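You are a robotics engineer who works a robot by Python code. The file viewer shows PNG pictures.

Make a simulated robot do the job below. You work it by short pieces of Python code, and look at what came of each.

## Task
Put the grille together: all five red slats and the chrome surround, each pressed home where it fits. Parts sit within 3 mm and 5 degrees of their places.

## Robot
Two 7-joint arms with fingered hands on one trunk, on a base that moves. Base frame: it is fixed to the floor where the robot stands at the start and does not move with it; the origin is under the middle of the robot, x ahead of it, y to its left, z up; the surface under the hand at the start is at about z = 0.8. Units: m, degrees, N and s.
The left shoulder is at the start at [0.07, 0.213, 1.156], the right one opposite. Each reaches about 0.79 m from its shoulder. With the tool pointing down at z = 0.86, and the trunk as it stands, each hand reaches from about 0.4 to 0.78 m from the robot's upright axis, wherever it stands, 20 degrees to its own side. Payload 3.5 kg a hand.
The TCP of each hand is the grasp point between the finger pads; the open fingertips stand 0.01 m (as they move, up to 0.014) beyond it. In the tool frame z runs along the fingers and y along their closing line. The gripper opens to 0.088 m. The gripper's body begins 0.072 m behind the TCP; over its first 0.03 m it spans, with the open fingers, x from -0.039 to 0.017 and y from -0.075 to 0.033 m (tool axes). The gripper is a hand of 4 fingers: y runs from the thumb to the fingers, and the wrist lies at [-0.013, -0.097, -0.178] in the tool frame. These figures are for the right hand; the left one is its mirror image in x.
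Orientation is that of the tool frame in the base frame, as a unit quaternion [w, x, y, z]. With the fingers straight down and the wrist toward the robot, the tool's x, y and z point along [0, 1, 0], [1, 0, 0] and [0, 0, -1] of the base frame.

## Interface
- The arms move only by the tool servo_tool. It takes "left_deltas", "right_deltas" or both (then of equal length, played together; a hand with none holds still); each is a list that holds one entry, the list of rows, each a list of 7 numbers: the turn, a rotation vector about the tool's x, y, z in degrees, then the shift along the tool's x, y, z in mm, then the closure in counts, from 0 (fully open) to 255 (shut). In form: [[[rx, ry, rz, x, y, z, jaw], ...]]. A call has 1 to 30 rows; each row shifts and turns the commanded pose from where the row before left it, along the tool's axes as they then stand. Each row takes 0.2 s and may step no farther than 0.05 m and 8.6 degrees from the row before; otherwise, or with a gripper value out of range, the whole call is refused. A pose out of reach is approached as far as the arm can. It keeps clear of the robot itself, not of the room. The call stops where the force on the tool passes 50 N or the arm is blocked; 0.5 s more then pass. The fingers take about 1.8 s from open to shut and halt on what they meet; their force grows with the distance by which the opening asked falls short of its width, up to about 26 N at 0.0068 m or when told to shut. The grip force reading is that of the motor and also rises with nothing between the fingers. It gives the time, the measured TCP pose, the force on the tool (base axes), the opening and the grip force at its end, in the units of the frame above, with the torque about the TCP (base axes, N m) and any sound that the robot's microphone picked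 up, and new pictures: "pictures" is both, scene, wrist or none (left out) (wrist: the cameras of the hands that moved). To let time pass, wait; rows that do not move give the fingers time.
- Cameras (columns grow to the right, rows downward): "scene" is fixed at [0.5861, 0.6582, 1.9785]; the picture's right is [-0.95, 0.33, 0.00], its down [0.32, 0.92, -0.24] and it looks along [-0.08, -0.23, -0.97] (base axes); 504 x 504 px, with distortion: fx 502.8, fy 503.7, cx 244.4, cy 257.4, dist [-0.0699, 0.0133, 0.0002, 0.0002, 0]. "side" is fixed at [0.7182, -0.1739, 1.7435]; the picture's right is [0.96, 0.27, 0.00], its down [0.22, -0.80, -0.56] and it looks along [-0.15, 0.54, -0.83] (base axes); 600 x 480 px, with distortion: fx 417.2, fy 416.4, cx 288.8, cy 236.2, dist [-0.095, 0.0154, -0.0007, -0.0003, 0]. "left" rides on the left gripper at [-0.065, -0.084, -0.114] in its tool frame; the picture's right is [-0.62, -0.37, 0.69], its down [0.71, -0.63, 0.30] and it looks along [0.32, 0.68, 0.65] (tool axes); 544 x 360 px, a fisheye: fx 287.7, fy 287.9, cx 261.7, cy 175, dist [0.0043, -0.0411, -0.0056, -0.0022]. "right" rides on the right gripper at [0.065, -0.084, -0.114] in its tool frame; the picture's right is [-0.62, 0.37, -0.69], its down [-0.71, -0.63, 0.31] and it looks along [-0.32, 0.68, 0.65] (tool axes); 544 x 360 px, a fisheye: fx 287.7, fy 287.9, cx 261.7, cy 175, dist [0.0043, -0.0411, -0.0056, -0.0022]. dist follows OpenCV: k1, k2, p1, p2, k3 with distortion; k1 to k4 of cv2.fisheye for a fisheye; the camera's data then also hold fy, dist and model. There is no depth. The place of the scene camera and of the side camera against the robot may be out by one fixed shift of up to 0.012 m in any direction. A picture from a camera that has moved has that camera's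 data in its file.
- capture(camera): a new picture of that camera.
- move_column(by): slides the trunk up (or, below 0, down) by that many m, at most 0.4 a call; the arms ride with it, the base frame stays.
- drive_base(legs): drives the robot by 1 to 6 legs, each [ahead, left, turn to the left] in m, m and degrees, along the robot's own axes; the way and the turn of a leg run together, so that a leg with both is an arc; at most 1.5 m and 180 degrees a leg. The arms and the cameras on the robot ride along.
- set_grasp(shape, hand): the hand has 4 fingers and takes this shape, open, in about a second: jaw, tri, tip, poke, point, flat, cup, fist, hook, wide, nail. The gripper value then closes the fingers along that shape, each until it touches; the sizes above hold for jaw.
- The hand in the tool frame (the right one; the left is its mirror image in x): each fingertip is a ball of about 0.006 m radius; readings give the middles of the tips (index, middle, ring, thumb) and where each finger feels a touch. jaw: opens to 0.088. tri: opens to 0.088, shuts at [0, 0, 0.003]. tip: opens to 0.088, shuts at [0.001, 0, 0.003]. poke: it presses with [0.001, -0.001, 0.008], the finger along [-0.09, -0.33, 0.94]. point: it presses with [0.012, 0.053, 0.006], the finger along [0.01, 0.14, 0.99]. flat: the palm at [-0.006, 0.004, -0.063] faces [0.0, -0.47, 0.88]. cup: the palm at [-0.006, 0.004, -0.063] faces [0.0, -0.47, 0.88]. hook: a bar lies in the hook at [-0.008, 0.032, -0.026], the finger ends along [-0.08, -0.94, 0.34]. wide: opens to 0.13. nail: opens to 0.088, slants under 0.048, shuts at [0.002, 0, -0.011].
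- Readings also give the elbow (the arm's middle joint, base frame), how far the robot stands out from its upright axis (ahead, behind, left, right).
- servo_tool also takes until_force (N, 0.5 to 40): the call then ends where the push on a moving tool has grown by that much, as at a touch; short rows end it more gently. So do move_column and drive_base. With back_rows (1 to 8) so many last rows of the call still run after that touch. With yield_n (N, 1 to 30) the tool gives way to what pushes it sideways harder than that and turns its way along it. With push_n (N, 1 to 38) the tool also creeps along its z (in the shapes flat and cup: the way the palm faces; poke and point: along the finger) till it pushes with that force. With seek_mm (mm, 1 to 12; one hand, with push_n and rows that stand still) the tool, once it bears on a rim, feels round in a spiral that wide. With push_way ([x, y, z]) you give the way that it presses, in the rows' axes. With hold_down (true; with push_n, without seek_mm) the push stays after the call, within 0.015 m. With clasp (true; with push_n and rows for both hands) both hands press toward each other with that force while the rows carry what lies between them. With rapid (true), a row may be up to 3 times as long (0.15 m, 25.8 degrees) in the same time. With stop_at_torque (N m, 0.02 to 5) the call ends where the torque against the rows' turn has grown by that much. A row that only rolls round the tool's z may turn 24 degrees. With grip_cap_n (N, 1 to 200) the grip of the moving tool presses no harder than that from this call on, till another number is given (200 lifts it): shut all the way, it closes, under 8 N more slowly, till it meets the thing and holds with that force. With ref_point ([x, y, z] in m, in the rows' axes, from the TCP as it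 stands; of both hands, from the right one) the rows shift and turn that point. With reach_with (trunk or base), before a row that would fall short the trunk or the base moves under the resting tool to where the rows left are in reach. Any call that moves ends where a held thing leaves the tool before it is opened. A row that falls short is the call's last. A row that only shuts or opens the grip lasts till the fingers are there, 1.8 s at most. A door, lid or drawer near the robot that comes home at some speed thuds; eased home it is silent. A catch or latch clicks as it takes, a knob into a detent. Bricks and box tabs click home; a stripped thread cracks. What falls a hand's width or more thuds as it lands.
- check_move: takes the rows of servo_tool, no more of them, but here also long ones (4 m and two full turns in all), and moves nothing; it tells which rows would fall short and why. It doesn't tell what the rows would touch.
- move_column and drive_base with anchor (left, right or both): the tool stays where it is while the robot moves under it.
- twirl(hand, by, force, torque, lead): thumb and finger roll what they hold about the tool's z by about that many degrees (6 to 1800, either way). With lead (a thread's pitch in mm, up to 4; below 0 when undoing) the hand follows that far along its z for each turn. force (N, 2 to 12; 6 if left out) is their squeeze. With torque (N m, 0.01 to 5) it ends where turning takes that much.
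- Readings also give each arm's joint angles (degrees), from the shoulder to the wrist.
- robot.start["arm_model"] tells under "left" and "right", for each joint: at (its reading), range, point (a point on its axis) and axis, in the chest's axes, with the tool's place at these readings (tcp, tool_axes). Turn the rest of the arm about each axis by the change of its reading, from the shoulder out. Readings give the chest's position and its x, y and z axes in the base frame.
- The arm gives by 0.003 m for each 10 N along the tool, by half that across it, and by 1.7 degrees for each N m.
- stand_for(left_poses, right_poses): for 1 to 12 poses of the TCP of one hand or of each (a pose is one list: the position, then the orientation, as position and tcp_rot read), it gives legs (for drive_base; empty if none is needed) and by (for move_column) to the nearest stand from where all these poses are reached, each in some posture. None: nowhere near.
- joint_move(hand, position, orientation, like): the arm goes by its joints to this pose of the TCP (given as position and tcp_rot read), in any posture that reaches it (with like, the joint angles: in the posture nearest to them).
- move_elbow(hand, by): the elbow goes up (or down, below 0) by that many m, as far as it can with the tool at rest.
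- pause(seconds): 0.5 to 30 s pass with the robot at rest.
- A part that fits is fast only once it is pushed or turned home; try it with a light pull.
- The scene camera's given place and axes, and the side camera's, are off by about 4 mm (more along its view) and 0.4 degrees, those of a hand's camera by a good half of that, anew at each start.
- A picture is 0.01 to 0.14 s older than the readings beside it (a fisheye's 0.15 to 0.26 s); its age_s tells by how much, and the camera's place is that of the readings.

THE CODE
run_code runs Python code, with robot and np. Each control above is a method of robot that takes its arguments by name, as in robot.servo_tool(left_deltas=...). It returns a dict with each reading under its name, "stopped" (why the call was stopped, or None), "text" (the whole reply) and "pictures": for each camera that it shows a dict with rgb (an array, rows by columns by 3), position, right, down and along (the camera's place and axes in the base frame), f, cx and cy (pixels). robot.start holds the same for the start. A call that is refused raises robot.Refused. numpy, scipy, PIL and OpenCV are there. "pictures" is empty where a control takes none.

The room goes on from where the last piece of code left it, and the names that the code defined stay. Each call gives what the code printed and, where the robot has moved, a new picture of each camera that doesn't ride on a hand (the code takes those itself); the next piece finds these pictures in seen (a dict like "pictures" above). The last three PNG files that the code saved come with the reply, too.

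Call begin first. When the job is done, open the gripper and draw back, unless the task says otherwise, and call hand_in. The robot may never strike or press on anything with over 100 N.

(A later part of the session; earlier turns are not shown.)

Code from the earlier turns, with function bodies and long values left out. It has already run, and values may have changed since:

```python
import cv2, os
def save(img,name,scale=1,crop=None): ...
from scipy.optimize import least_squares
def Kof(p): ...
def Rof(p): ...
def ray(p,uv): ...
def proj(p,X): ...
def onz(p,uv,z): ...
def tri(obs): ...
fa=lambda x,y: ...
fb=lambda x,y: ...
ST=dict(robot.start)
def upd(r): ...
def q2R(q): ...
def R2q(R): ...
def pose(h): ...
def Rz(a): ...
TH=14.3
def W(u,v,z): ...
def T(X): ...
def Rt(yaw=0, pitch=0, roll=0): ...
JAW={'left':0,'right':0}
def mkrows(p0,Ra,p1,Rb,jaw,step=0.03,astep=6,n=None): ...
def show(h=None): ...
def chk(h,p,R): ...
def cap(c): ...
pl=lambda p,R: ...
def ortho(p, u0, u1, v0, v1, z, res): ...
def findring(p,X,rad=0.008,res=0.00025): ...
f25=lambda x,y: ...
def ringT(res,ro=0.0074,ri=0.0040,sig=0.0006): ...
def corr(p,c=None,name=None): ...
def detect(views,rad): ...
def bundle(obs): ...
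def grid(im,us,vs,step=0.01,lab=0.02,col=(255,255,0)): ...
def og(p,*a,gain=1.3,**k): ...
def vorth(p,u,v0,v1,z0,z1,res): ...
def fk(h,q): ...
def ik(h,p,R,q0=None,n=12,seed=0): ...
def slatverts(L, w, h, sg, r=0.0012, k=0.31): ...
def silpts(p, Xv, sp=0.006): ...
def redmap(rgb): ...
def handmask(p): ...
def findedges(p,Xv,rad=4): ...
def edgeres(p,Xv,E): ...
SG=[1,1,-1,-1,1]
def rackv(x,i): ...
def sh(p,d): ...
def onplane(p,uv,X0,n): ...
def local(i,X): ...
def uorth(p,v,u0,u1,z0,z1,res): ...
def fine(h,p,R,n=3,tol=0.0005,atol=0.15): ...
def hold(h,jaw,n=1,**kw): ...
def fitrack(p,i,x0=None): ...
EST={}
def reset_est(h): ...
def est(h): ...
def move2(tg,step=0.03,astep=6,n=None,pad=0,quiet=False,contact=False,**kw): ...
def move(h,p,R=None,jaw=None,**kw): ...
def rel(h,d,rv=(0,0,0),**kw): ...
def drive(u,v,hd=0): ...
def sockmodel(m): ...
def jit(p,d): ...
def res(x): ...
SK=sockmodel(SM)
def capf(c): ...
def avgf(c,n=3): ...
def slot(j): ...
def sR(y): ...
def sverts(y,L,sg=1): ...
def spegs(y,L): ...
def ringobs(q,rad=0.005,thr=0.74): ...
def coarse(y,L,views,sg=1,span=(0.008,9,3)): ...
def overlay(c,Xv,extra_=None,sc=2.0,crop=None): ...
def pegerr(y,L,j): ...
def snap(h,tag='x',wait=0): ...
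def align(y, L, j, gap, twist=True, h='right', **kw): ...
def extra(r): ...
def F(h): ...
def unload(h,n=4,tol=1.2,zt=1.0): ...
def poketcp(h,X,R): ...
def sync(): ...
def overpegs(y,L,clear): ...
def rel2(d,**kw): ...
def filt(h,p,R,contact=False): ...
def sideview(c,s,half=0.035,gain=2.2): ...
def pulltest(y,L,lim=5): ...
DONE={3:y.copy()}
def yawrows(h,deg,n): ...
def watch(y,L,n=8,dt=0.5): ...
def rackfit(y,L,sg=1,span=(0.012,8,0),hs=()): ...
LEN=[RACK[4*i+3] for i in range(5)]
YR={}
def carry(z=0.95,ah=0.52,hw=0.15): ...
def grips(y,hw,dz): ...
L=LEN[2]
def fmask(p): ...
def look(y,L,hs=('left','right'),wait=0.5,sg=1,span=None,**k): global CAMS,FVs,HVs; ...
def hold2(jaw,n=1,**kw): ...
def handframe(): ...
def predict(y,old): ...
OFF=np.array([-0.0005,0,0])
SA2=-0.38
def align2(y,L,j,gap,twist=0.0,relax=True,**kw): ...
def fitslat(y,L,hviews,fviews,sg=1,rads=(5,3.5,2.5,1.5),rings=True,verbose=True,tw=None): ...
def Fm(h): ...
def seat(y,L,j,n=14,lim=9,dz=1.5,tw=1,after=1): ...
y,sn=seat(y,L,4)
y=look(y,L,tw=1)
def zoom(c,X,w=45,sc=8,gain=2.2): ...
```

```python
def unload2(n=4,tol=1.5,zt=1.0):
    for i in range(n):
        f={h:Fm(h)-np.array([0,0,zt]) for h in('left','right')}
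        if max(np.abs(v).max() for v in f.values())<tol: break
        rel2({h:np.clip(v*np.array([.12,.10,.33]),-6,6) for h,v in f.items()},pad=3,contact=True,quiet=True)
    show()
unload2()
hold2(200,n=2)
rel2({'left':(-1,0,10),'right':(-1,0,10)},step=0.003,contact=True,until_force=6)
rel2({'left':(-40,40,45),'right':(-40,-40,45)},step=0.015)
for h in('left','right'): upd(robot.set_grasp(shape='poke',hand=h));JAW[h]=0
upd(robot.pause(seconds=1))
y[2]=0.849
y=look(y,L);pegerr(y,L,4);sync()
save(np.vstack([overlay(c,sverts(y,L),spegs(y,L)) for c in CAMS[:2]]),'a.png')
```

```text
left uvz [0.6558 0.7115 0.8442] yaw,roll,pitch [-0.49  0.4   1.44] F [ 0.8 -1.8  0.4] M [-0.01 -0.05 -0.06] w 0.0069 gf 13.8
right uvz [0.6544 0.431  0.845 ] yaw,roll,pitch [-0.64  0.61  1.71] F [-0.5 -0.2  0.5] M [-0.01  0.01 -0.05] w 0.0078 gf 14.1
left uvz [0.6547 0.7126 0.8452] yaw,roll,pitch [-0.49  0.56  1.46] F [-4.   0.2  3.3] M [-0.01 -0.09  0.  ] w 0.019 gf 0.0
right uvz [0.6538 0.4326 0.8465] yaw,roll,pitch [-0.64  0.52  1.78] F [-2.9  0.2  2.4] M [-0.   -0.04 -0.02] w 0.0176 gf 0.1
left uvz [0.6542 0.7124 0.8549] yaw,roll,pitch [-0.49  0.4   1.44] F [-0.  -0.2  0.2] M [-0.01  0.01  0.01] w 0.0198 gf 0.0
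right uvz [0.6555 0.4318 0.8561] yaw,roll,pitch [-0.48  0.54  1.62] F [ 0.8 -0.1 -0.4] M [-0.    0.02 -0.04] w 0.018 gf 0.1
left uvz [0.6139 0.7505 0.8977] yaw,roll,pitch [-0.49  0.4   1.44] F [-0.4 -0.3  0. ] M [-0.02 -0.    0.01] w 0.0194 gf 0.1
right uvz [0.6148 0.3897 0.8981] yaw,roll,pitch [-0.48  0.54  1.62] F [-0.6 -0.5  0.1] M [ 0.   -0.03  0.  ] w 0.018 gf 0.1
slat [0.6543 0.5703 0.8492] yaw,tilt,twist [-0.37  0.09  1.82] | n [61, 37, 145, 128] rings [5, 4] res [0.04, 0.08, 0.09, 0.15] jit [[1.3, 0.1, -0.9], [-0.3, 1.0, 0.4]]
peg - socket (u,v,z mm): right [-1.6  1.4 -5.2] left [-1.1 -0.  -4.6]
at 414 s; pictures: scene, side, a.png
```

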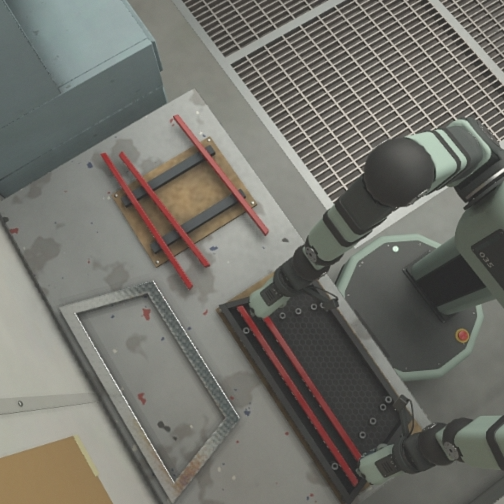

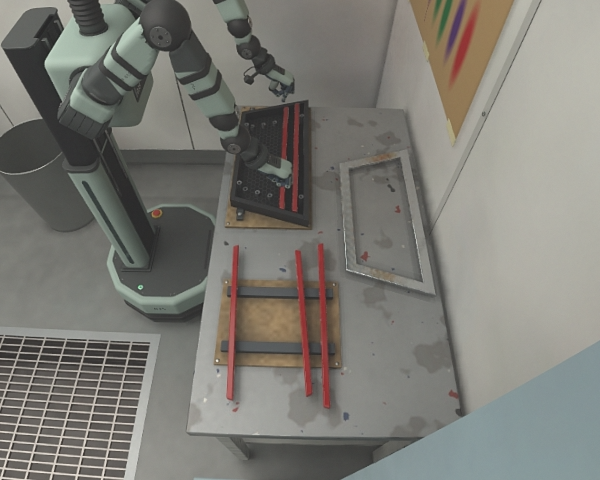

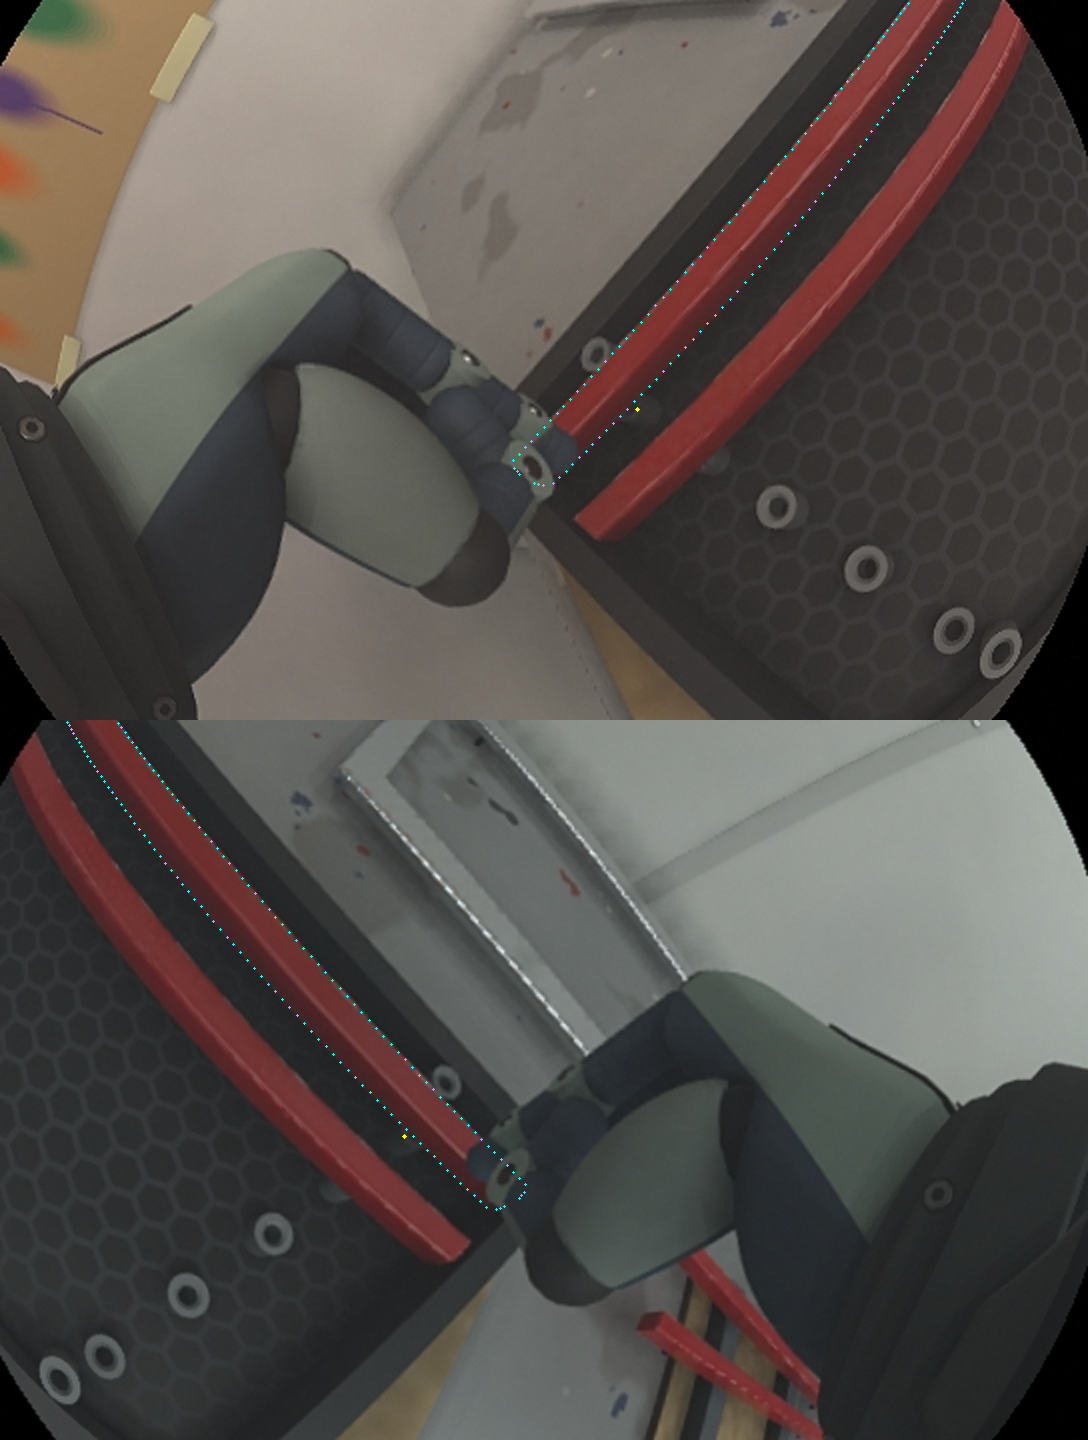

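```python
Rp_=Rt(0,15)
def pokehome(y,L,j,lim=14,n=12):
    y=y.copy();y[:2]=T(slot(j))[:2]+OFF[:2];y[3]=SA2
    move2(overpegs(y,L,0.015),step=0.015,quiet=True,until_force=6)
    move2(overpegs(y,L,0.002),step=0.005,pad=3,until_force=6,quiet=True)
    sn=0
    for i in range(n):
        d={h:(np.clip(Fm(h)[0]*0.08,-.4,.4),np.clip(Fm(h)[1]*0.08,-.4,.4),-1.7 if Fm(h)[2]<lim else 0) for h in('left','right')}
        if all(v[2]==0 for v in d.values()): break
        r=rel2(d,pad=3,contact=True,quiet=True)
        print('R',Fm('right').round(1),'L',Fm('left').round(1),'tips',[T(pose(h)[0]+pose(h)[1]@np.array(ST[h+'_fingertips'][0])).round(4).tolist() for h in('right','left')])
        if r['stopped']: break
        if 'snap' in r['text'] or sn:
            sn+=1
            if sn>1: break
    rel2({'left':(0,0,14),'right':(0,0,14)},step=0.004,contact=True,quiet=True)
    u=T(slot(j))[0]
    move2({'right':(W(u-0.03,0.35,0.905),Rt(0,10)),'left':(W(u-0.03,0.79,0.905),Rt(0,10))},quiet=True)
    y[2]=0.8437;y[4:]=0
    y=look(y,L,rads=(4,2.5,1.5));pegerr(y,L,j);return y,sn
y,sn=pokehome(y,L,4);print(sn)
save(np.vstack([overlay(c,sverts(y,L)) for c in CAMS[:2]]),'a.png')
```

```text
R [ 0.3 -0.2 -0.1] L [ 0.1 -0.  -0.3] tips [[0.6535, 0.3909, 0.8565], [0.6519, 0.7451, 0.8572]]
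R [-0.2  0.2 -0.1] L [-0.2  0.2  0.1] tips [[0.6547, 0.3907, 0.8551], [0.6525, 0.7475, 0.8552]]
R [ 0.3  0.1 -0. ] L [-0.5 -0.1  2.3] tips [[0.6532, 0.3925, 0.8538], [0.6528, 0.7486, 0.8549]]
R [-0.5  0.3  3.2] L [-0.5 -0.1  3.3] tips [[0.6566, 0.3903, 0.8517], [0.6579, 0.7498, 0.8524]]
R [-1.2 -0.1  5.6] L [1.3 0.3 5. ] tips [[0.6576, 0.3912, 0.8522], [0.6575, 0.7485, 0.8525]]
R [-0.5 -0.   8.8] L [ 1.8 -0.8  6. ] tips [[0.6552, 0.3919, 0.8533], [0.6555, 0.7495, 0.8531]]
R [ 1.6 -1.   5.5] L [-0.   0.7  5.9] tips [[0.6554, 0.3911, 0.8496], [0.6546, 0.7479, 0.8498]]
   >> heard: snap
R [ 3.5 -1.1  7.1] L [-2.3  0.6  5.5] tips [[0.6499, 0.3914, 0.8502], [0.6539, 0.7491, 0.8477]]
R [ 3.4 -2.2  9.9] L [-3.1  0.7  8.4] tips [[0.6477, 0.3915, 0.8504], [0.6551, 0.7477, 0.8467]]
slat [0.6546 0.5704 0.8436] yaw,tilt,twist [-0.38 -0.13  1.87] | n [38, 38, 150, 123] rings [3, 3] res [0.04, 0.05, 0.05, 0.14] jit [[0.7, 0.1, 0.1], [0.6, 0.2, -0.4]]
peg - socket (u,v,z mm): right [ -1.3   1.4 -10.2] left [ -0.8   0.  -10.9]
2
at 432 s; pictures: scene, side, a.png
```

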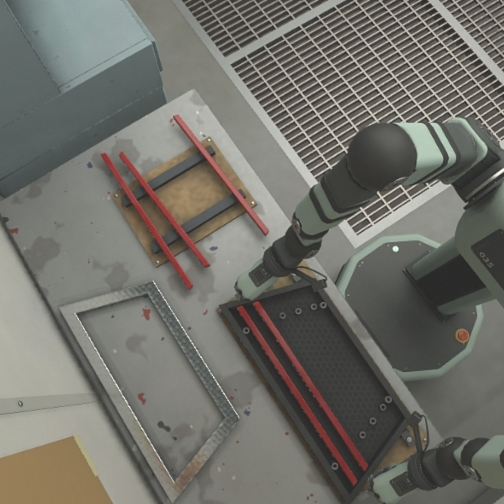

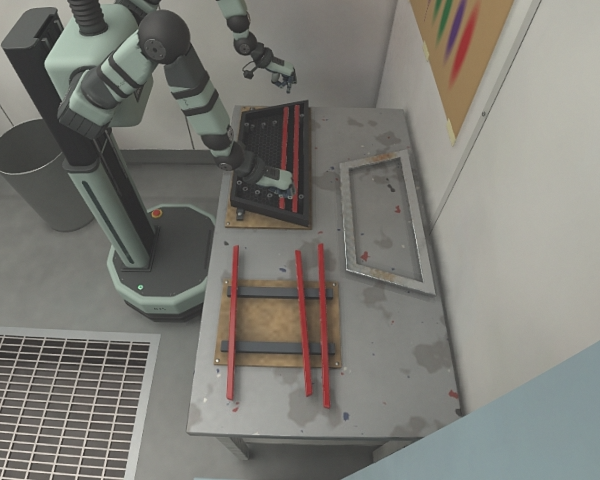

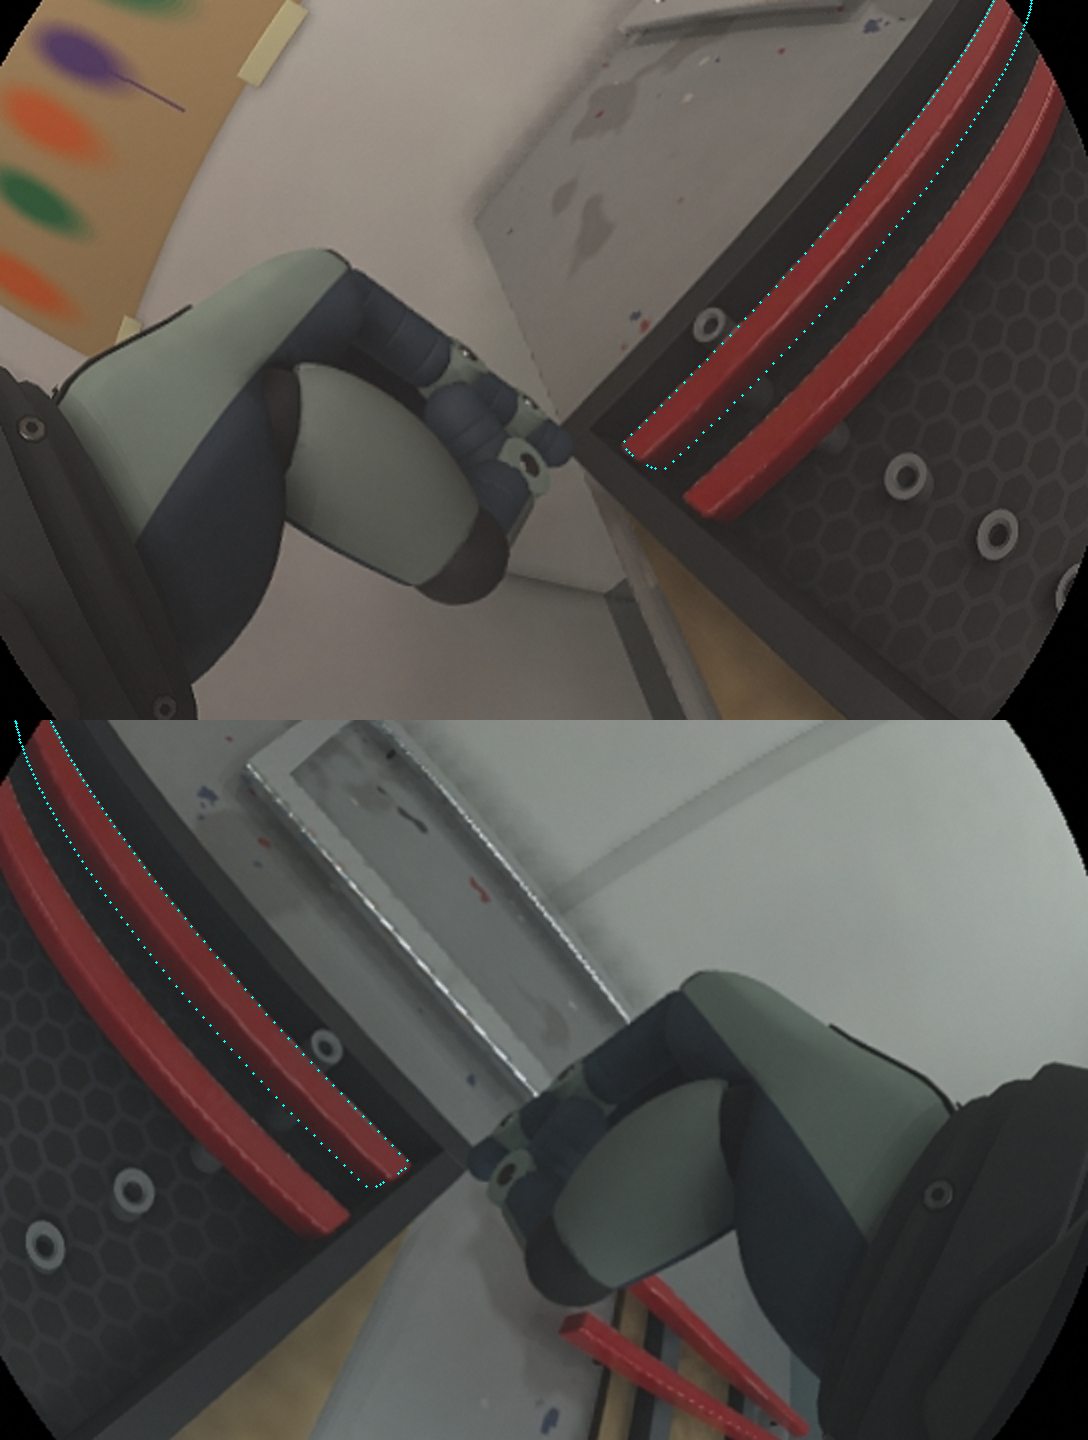

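```python
DONE[4]=y.copy()
x_,y_,a_=ST['robot x, y, heading'];b_=T([x_,y_,0])
move2({'right':(W(b_[0]+0.50,b_[1]-0.25,0.96),Rt(0)),'left':(W(b_[0]+0.46,b_[1]+0.24,1.0),Rt(0))},quiet=True)
for h in('left','right'): upd(robot.set_grasp(shape='tri',hand=h))
hold2(178,n=2)
drive(0.175,0.29)
y=YR[3].copy();L=LEN[3];y[2]=0.8394;y[4:]=0
move('right',W(y[0],y[1],0.93),Rt(-30))
print(robot.check_move(right_deltas=[yawrows('right',-146,20)+[[0,0,0,0,0,32,JAW['right']]]*3])['text']);print(ST['right_joint angles'])
```

```text
left uvz [0.5731 0.8321 1.0015] yaw,roll,pitch [ 0.08 -0.02  0.16] F [-0.1 -0.3 -0.7] M [-0.   -0.02  0.  ] w 0.0262 gf 0.0
right uvz [0.6131 0.3374 0.961 ] yaw,roll,pitch [-0.24 -0.02  0.16] F [-0.4  0.2  0. ] M [ 0.01 -0.02  0.  ] w 0.0267 gf 0.0
base [0.17   0.2895] -0.3000000000000007
left uvz [0.6379 0.5219 1.0018] yaw,roll,pitch [-1.06 -0.02  0.16] F [-0.3  0.6  0. ] M [ 0.    0.01 -0.02] w 0.0268 gf 0.0
right uvz [0.6662 0.028  0.9604] yaw,roll,pitch [-1.39 -0.16 -0.02] F [ 0.2  0.4 -0.2] M [0.01 0.01 0.03] w 0.0282 gf 0.1
right uvz [0.6756 0.0433 0.9282] yaw,roll,pitch [-29.99  -0.05   0.25] F [-0.1 -0.6  0. ] M [0.   0.01 0.  ] w 0.0282 gf 0.1
every row is in reach
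right fingertips at the last pose, as now bent (base frame): [[0.628, 0.197, 0.831], [0.623, 0.21, 0.831], [0.644, 0.231, 0.88], [0.663, 0.216, 0.831]]
[140.8, -10.0, -1.7, 119.6, 13.0, 9.6, 35.8]
at 444 s; pictures: scene, side
```

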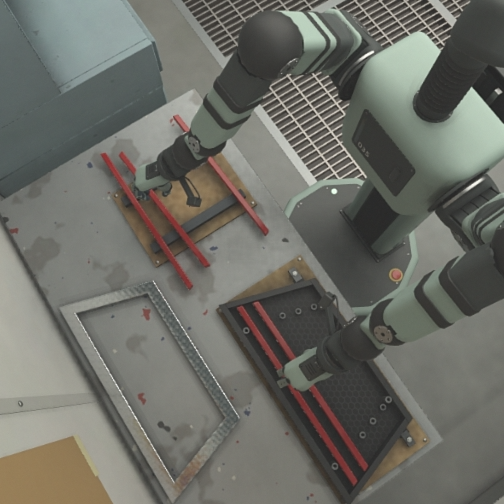

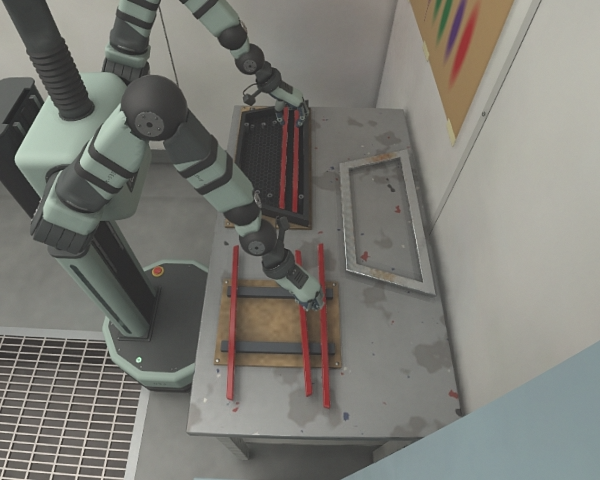

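```python
move('right',W(y[0],y[1],0.93),Rt(-110),jaw=185,quiet=True)
move('right',W(y[0],y[1],0.92),Rt(y[3]-180),quiet=True)
move('right',W(y[0],y[1],0.865),Rt(y[3]-180),step=0.012,until_force=6);print(ST['right_joint angles'])
upd(robot.pause(seconds=0.5));p=snap('right');save(overlay(corr(p),sverts(y,L,-1)),'a.png')
ok=np.linalg.norm(T(pose('right')[0])-[y[0],y[1],0.865])<0.004
if ok:
    r=move('right',W(y[0],y[1],0.8365),Rt(y[3]-180),step=0.008,until_force=5)
    if not r['stopped']:
        hold('right',255,n=2,grip_cap_n=10)
        rel('right',(0,0,80),step=0.012,until_force=8);print(ST['right_fingertips'])
        p=snap('right');save(p['rgb'],'b.png',2)
```

```text
right uvz [0.6752 0.0416 0.8655] yaw,roll,pitch [-175.66    0.     -0.  ] F [-0.1  0.5  0.3] M [ 0.   -0.02  0.  ] w 0.0246 gf 0.1
[96.5, -7.0, -3.5, 41.0, 62.3, -95.2, 116.8]
right uvz [0.6767 0.0451 0.8364] yaw,roll,pitch [-175.66    0.     -0.  ] F [ 0.9  0.2 -1.2] M [ 0.03  0.   -0.04] w 0.0246 gf 0.1
right uvz [0.6765 0.0448 0.8364] yaw,roll,pitch [-175.66    0.     -0.  ] F [-0.8  0.4  0. ] M [-0.03 -0.01  0.02] w 0.0091 gf 9.9
right uvz [0.6757 0.0451 0.9141] yaw,roll,pitch [-175.66    0.     -0.  ] F [ 1.5  0.2 -1.4] M [0.01 0.03 0.02] w 0.009 gf 10.3
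[[0.0066, 0.0089, 0.0051], [-0.0082, 0.0102, 0.0029], [-0.0208, -0.0047, -0.0554], [-0.001, -0.012, 0.0018]]
at 460 s; pictures: scene, side, a.png, b.png
```

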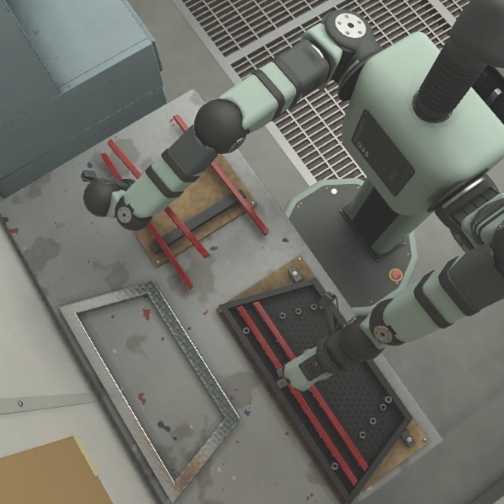

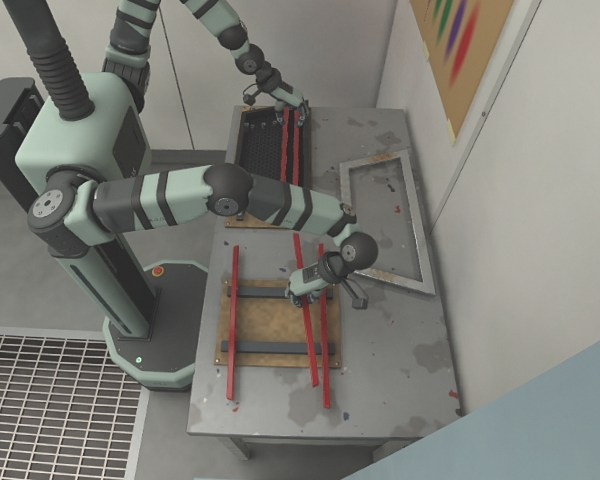

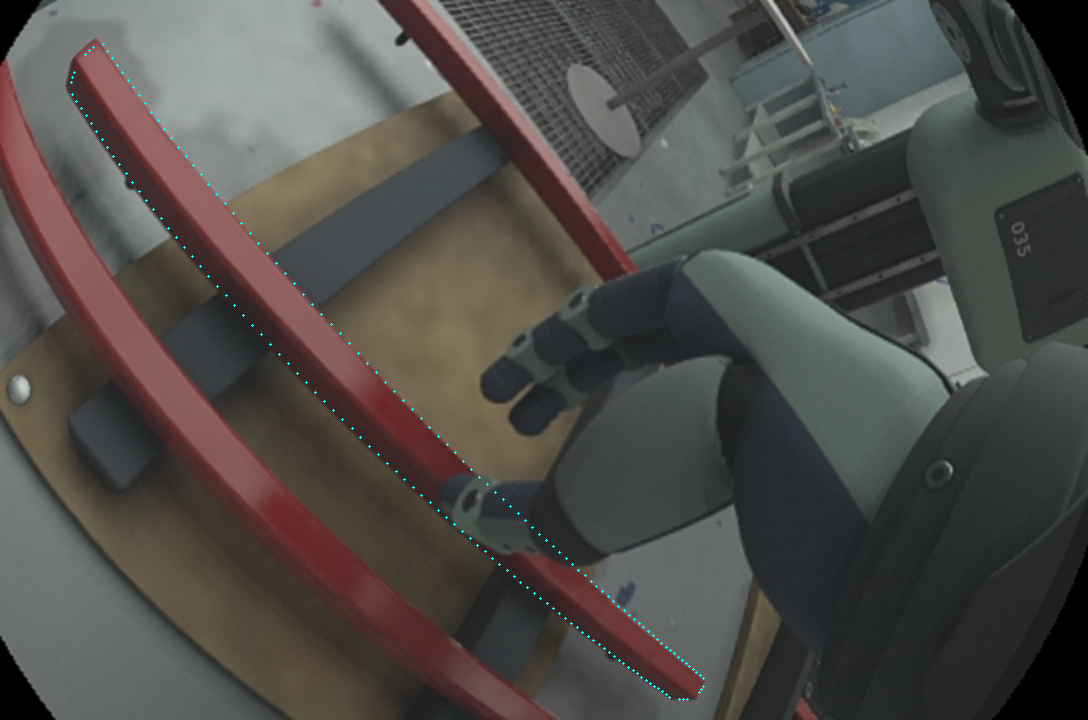

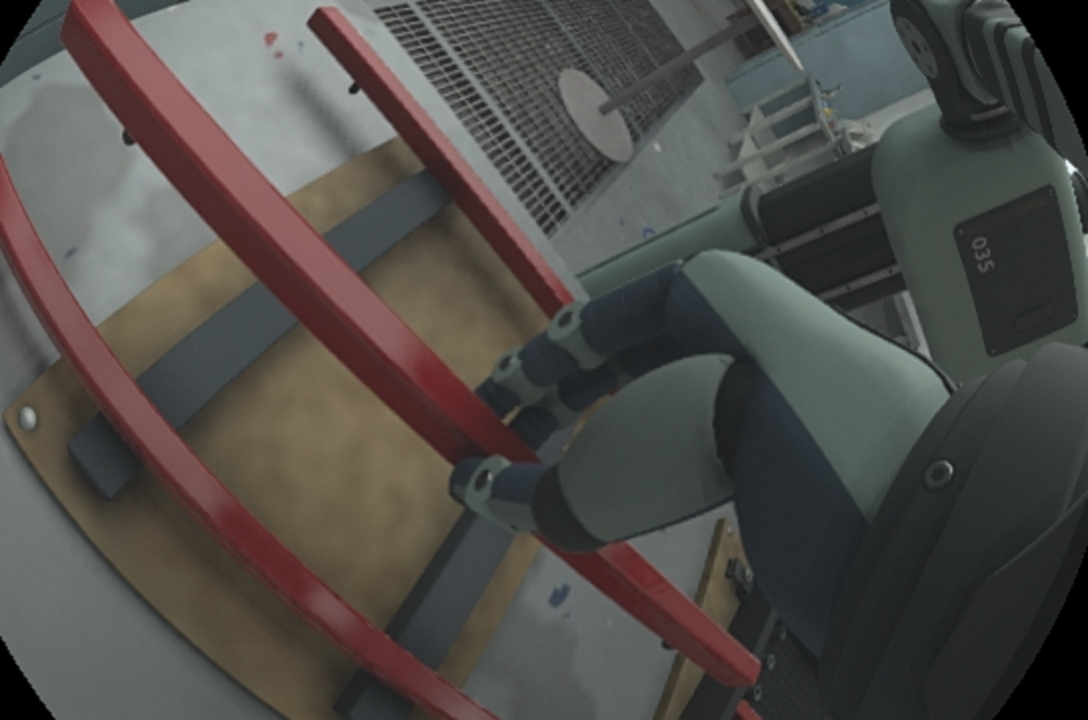

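```python
move('right',W(0.65,0.05,0.925),Rt(-120),astep=4,until_force=10,quiet=True)
move('right',W(0.64,0.05,0.925),Rt(-60),astep=4,until_force=10,quiet=True)
move('right',W(0.635,0.044,0.90),Rt(0),astep=4,until_force=10)
y=look(np.r_[T(est('right')[0])+[0,0,0.004],0,0,0],L,hs=('right',),rings=False,span=(0.004,6,3))
save(overlay(CAMS[0],sverts(y,L),spegs(y,L)),'a.png')
```

```text
right uvz [0.6361 0.042  0.9023] yaw,roll,pitch [-0.01  0.05  0.25] F [-0.  -0.5 -0.5] M [-0.02  0.01  0.  ] w 0.0079 gf 10.2
slat [0.6345 0.0462 0.9026] yaw,tilt,twist [ 1.98 -2.07  4.26] | n [79, 69, 66] rings [0] res [0.05, 0.1, 0.08] jit [[-1.7, -0.3, -1.9]]
at 472 s; pictures: scene, side, a.png
```

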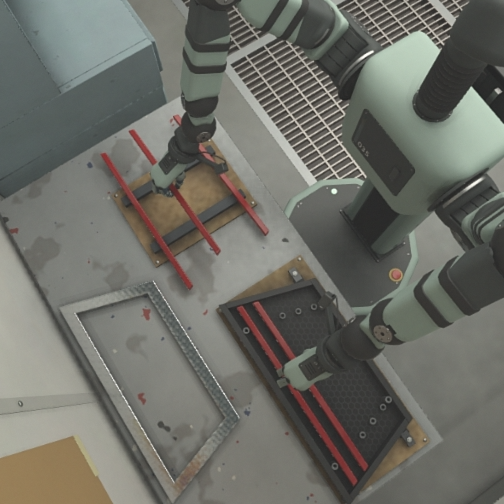

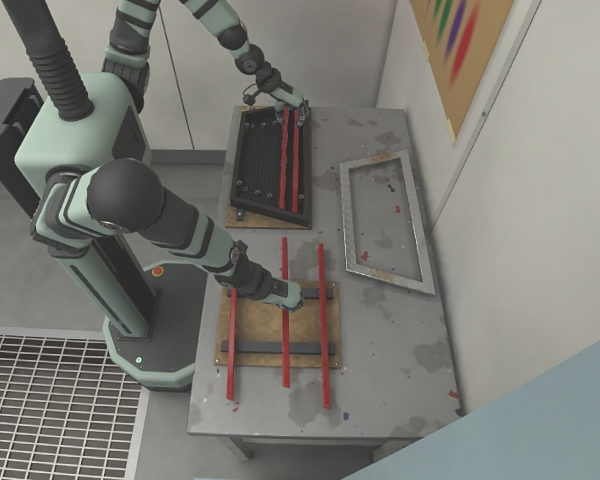

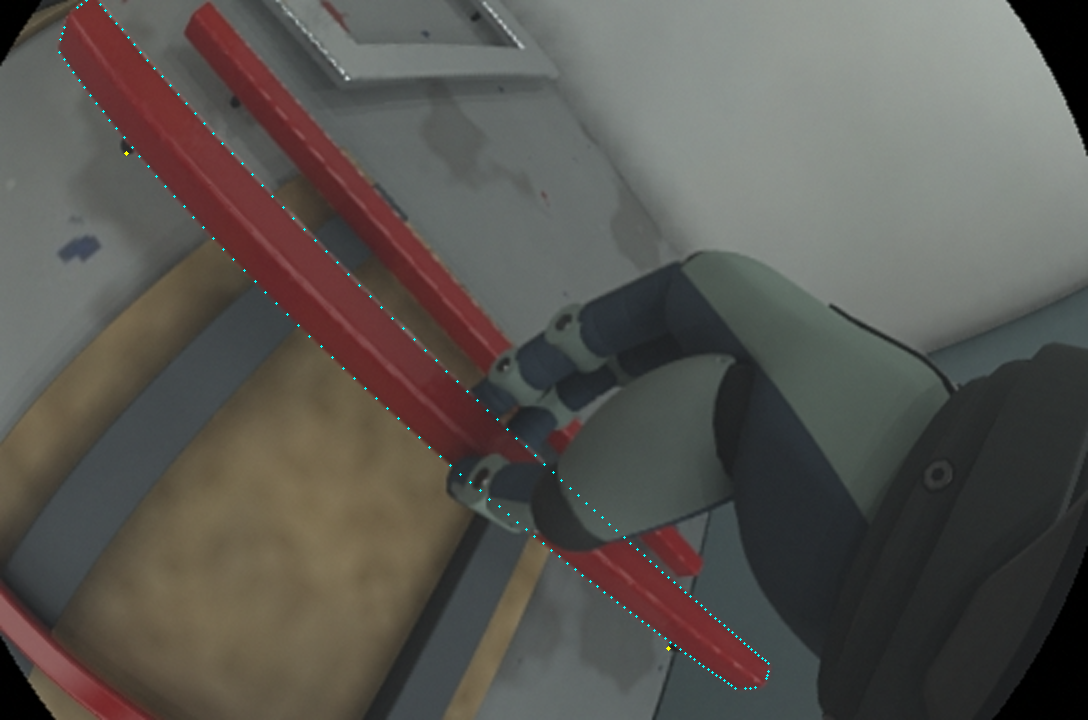

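```python
rel('right',(-14,-2,-52),rv=(2,-2.5,-1.5),step=0.012,until_force=4,quiet=True)
r=rel('right',(0,0,-12),step=0.002,until_force=2.5)
hold('right',178,n=3)
reset_est('right');rel('right',(0,0,110),step=0.015,until_force=6)
move('right',W(0.62,-0.10,0.98),Rt(0),quiet=True)
SG[3]=1
for i,u0 in ((0,0.512),(3,0.62),(4,0.722)):
    YR[i],c=rackfit(np.array([u0,0.045,0.8400,YR[i][3] if i!=3 else 0,0,0]),LEN[i],SG[i],span=(0.008,4,0))
im=og(c[0],0.47,0.77,-0.21,0.30,0.8400,0.0004);save(im,'a.png')
```

```text
right uvz [0.6219 0.0411 0.8376] yaw,roll,pitch [-1.5   1.98  2.67] F [-0.2 -0.7 -0.7] M [-0.02 -0.    0.01] w 0.0086 gf 9.4
right uvz [0.6218 0.0413 0.8376] yaw,roll,pitch [-1.5   1.98  2.67] F [ 0.1 -0.3 -0.1] M [-0.03 -0.02 -0.01] w 0.0266 gf 0.0
right uvz [0.6202 0.0438 0.9461] yaw,roll,pitch [-1.5   1.89  2.74] F [-1.  -0.9 -0.3] M [0.   0.02 0.  ] w 0.0266 gf 0.1
slat [0.5119 0.0444 0.8389] yaw,tilt,twist [2.85 0.1  4.46] | n [110, 98] rings [] res [0.07, 0.11] jit []
slat [0.6196 0.0446 0.8394] yaw,tilt,twist [ 1.   -0.07  1.19] | n [101, 89] rings [] res [0.05, 0.1] jit []
slat [0.7226 0.0436 0.8382] yaw,tilt,twist [ 0.56 -0.01 -0.79] | n [125, 125] rings [] res [0.05, 0.09] jit []
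at 485 s; pictures: scene, side, a.png
```

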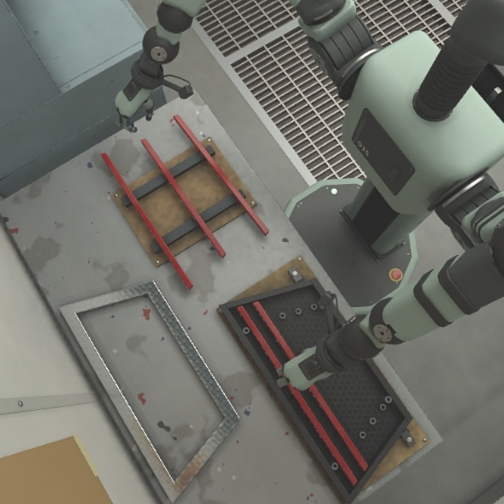

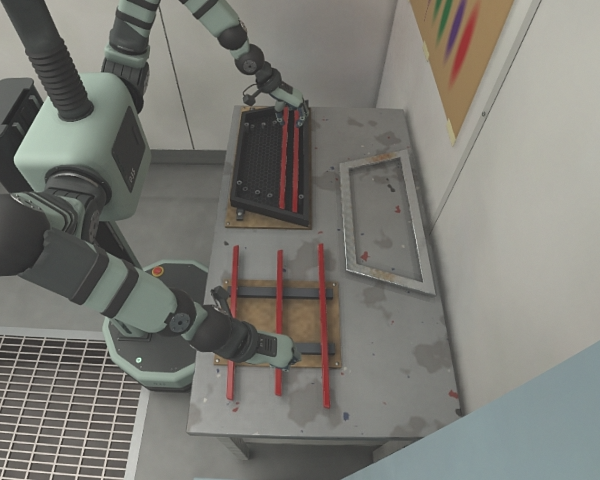

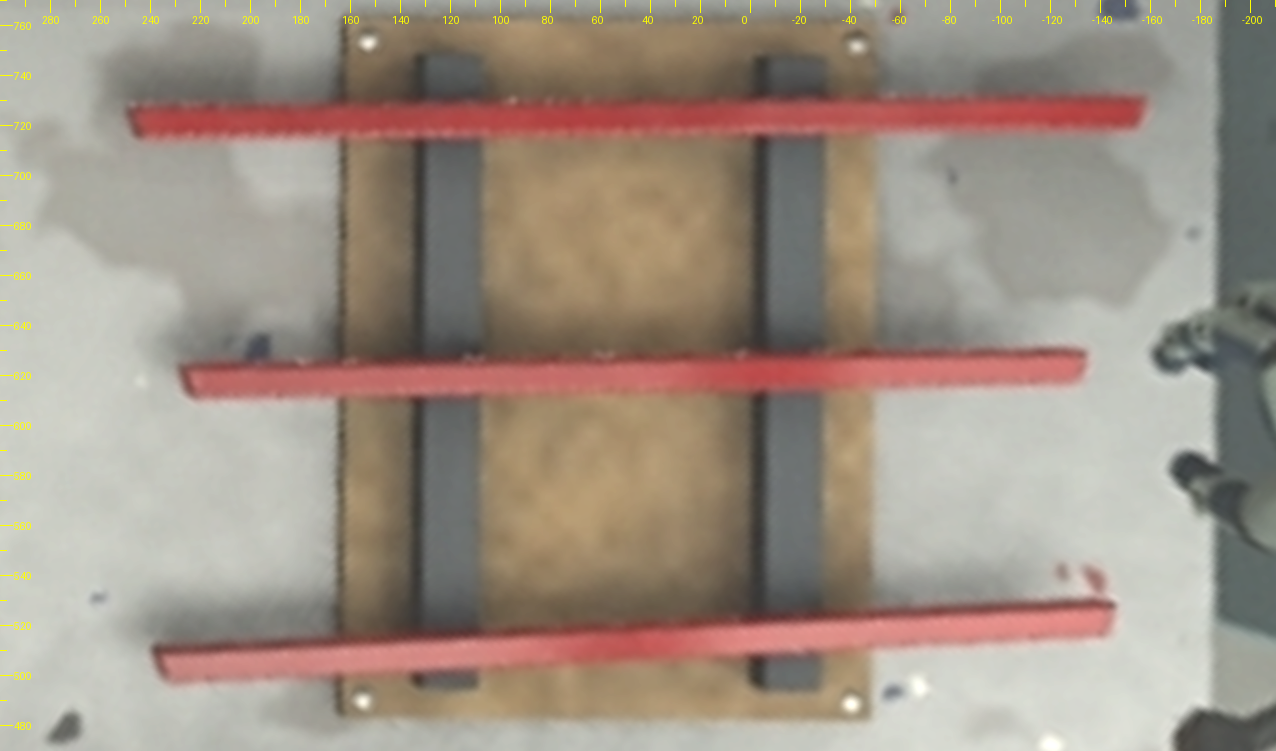

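```python
def grips(y,hw,dz,pitch=0):
    R=Rt(y[3],pitch);return {h:(W(*y[:3])+Rz(TH+y[3])@np.array([0,s*hw,dz]),R) for h,s in(('right',-1),('left',1))}
def pick2(i,hw,pitch):
    y=YR[i].copy();L=LEN[i];y[2]=0.8394;y[4:]=0
    move2(grips(y,hw,0.06,pitch),step=0.025,until_force=6,quiet=True)
    r=move2(grips(y,hw,0.025,pitch),step=0.015,until_force=6,quiet=True)
    y2=look(y,L,rings=False,tw=0)
    if r['stopped'] or np.abs(y2[:2]-y[:2]).max()>0.003: print('check');return None
    r=move2(grips(y,hw,-0.0025,pitch),step=0.008,until_force=5)
    if r['stopped']: return None
    hold2(255,n=3,grip_cap_n=14)
    rel2({'left':(0,0,25),'right':(0,0,25)},step=0.005,until_force=8,quiet=True,contact=True)
    rel2({'left':(0,0,45),'right':(0,0,45)},step=0.012,contact=True)
    y=look(y+[0,0,0.07,0,0,0],L,rings=False,span=(0.002,1,0))
    save(np.vstack([overlay(c,sverts(y,L),spegs(y,L)) for c in CAMS[:2]]),'a.png');return y
carry()
drive(0.14,0.09)
L=LEN[4];y=pick2(4,0.125,6)
```

```text
base [0.1424 0.0896] -0.20000000000000107
left uvz [0.6597 0.2359 0.9498] yaw,roll,pitch [-0.08  0.07  0.09] F [-1.3 -0.2 -0.4] M [-0.03 -0.01 -0.01] w 0.0268 gf 0.1
right uvz [ 0.6613 -0.0676  0.9515] yaw,roll,pitch [ 0.08  0.2  -0.3 ] F [-0.2  0.4  0.5] M [-0.01  0.01  0.01] w 0.0266 gf 0.0
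slat [0.7225 0.043  0.8404] yaw,tilt,twist [ 0.54 -0.19  0.  ] | n [32, 45, 69, 64] rings [0, 0] res [0.04, 0.04, 0.1, 0.13] jit [[0.6, -0.5, -0.2], [-1.3, -0.7, -0.5]]
right uvz [ 0.724  -0.0806  0.8372] yaw,roll,pitch [ 0.74 -0.12  5.87] F [0.7 0.3 1.1] M [-0.02  0.01  0.05] w 0.0266 gf 0.1
left uvz [0.7191 0.1683 0.8365] yaw,roll,pitch [0.68 0.13 5.82] F [ 0.2 -0.9  0.9] M [-0.03 -0.    0.  ] w 0.0268 gf 0.0
left uvz [0.7193 0.1681 0.8367] yaw,roll,pitch [ 0.67 -0.12  5.87] F [ 1.7 -1.1  0.5] M [-0.05 -0.03  0.05] w 0.0071 gf 13.9
right uvz [ 0.7238 -0.0806  0.8371] yaw,roll,pitch [ 0.74 -0.12  5.87] F [-0.7  1.  -0.7] M [0.   0.   0.03] w 0.0096 gf 14.1
left uvz [0.7181 0.1695 0.9053] yaw,roll,pitch [ 0.51 -0.04  5.96] F [-0.4 -3.3 -0.2] M [-0.02 -0.01  0.  ] w 0.0073 gf 13.9
right uvz [ 0.7242 -0.08    0.9056] yaw,roll,pitch [ 0.74 -0.05  5.96] F [ 0.4  2.4 -0.2] M [-0.04  0.    0.06] w 0.0085 gf 13.6
slat [0.7195 0.0435 0.9101] yaw,tilt,twist [ 1.34 -0.13 -0.86] | n [57, 60, 48, 54] rings [0, 0] res [0.03, 0.04, 0.05, 0.09] jit [[-0.3, -0.4, -0.1], [-0.6, -1.1, -0.2]]
at 506 s; pictures: scene, side, a.png
```

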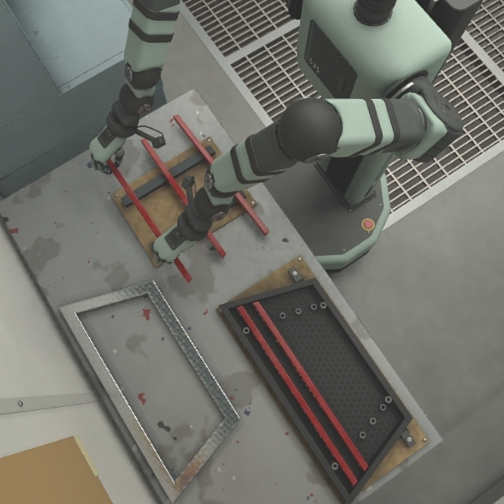

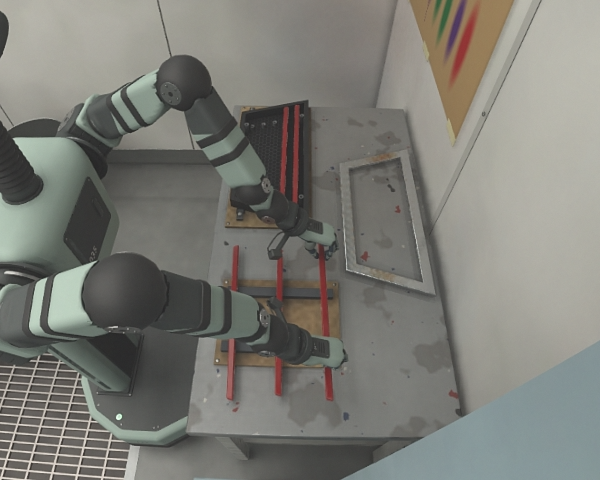

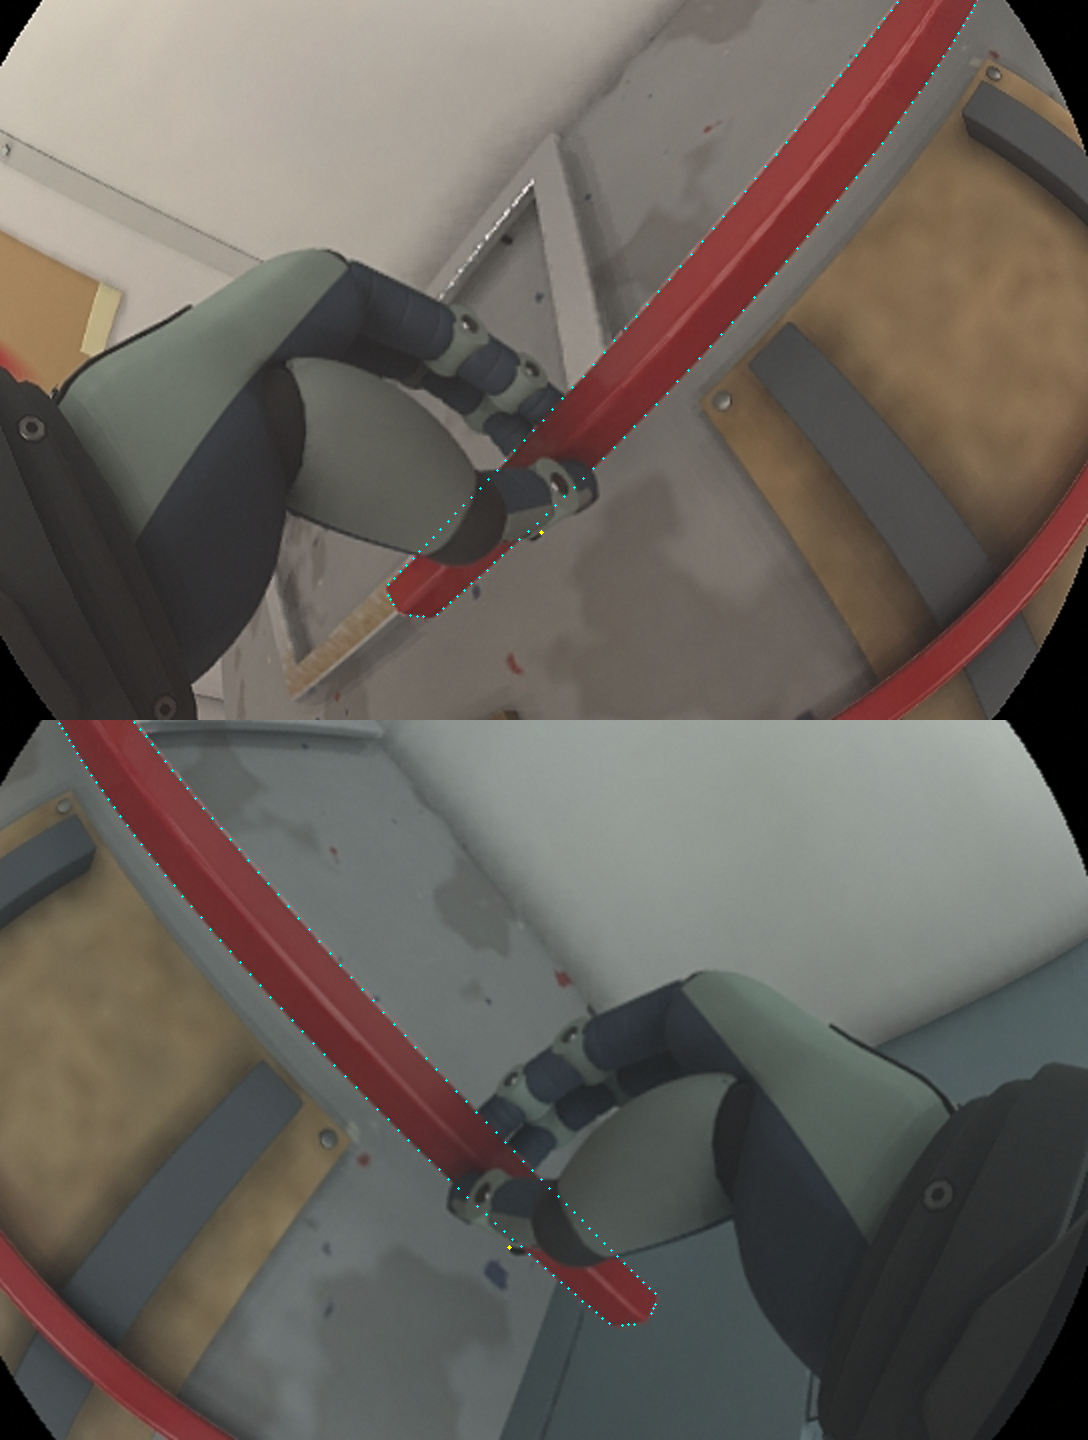

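```python
def approach(y,L,j,bu,bv,tw):
    old=handframe();drive(bu,bv);y=predict(y,old)
    y=look(y,L,span=(0.002,1,0),tw=tw);pegerr(y,L,j)
    y,r=align2(y,L,j,0.020,until_force=6,quiet=True)
    if r['stopped']: return y
    y=look(y,L,tw=tw);pegerr(y,L,j)
    y,r=align2(y,L,j,0.007,until_force=5,quiet=True)
    y=look(y,L,tw=tw);pegerr(y,L,j)
    if r['stopped']: return y
    y,r=align2(y,L,j,0.004,pad=3)
    y=look(y,L,tw=tw);pegerr(y,L,j)
    save(np.hstack([zoom(CAMS[0],SK[8+j]),zoom(CAMS[1],SK[1+j])]),'b.png')
    save(np.vstack([overlay(c,sverts(y,L),spegs(y,L)) for c in CAMS[:2]]),'a.png')
    return y
y=approach(y,L,2,0.04,0.60,-0.5)
```

```text
base [0.0441 0.598 ] -0.7000000000000011
left uvz [0.6222 0.6757 0.906 ] yaw,roll,pitch [0.27 0.15 5.82] F [-0.4 -1.6  0.5] M [ 0.   -0.02  0.04] w 0.0084 gf 13.4
right uvz [0.625  0.4266 0.9059] yaw,roll,pitch [ 0.42 -0.1   5.87] F [-0.9  1.9  0. ] M [-0.02 -0.01  0.01] w 0.0087 gf 14.1
slat [0.6221 0.5501 0.9097] yaw,tilt,twist [ 0.78 -0.35 -0.5 ] | n [32, 35, 83, 51] rings [1, 2] res [0.03, 0.05, 0.21, 0.24] jit [[0.1, 1.2, 0.7], [0.4, -0.3, -0.5]]
peg - socket (u,v,z mm): right [ 42.4 -19.5  56.5] left [ 36.6 -20.6  54.6]
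slat [0.582  0.5685 0.8722] yaw,tilt,twist [-0.04 -0.81 -0.5 ] | n [54, 36, 94, 59] rings [2, 3] res [0.07, 0.04, 0.27, 0.08] jit [[6.1, 6.4, -10.7], [-0.8, 0.6, -0.4]]
peg - socket (u,v,z mm): right [ 0.  -1.3 20.3] left [-1.3 -2.4 15.9]
slat [0.5819 0.5701 0.8626] yaw,tilt,twist [-0.79  0.71 -0.5 ] | n [39, 39, 95, 60] rings [1, 2] res [0.08, 0.05, 0.25, 0.08] jit [[-0.3, -0.0, -0.1], [0.0, 0.3, -0.1]]
peg - socket (u,v,z mm): right [-2.   1.   6.6] left [ 0.6 -0.2 10.4]
left uvz [0.5848 0.6954 0.8536] yaw,roll,pitch [-1.02  0.51  6.18] F [ 1.3 -0.5 -0.4] M [ 0.06 -0.01  0.  ] w 0.0081 gf 14.2
right uvz [0.5818 0.4479 0.8537] yaw,roll,pitch [-0.7   0.47  5.61] F [ 0.2 -1.1 -0.5] M [-0.02  0.03  0.05] w 0.0093 gf 13.9
slat [0.5823 0.5698 0.8581] yaw,tilt,twist [-0.49 -0.04 -0.5 ] | n [39, 38, 95, 58] rings [1, 2] res [0.05, 0.05, 0.26, 0.08] jit [[1.1, -0.7, 1.1], [0.4, -0.1, -0.3]]
peg - socket (u,v,z mm): right [-0.9  0.4  4.1] left [ 0.2 -0.7  3.9]
at 517 s; pictures: scene, side, b.png, a.png
```

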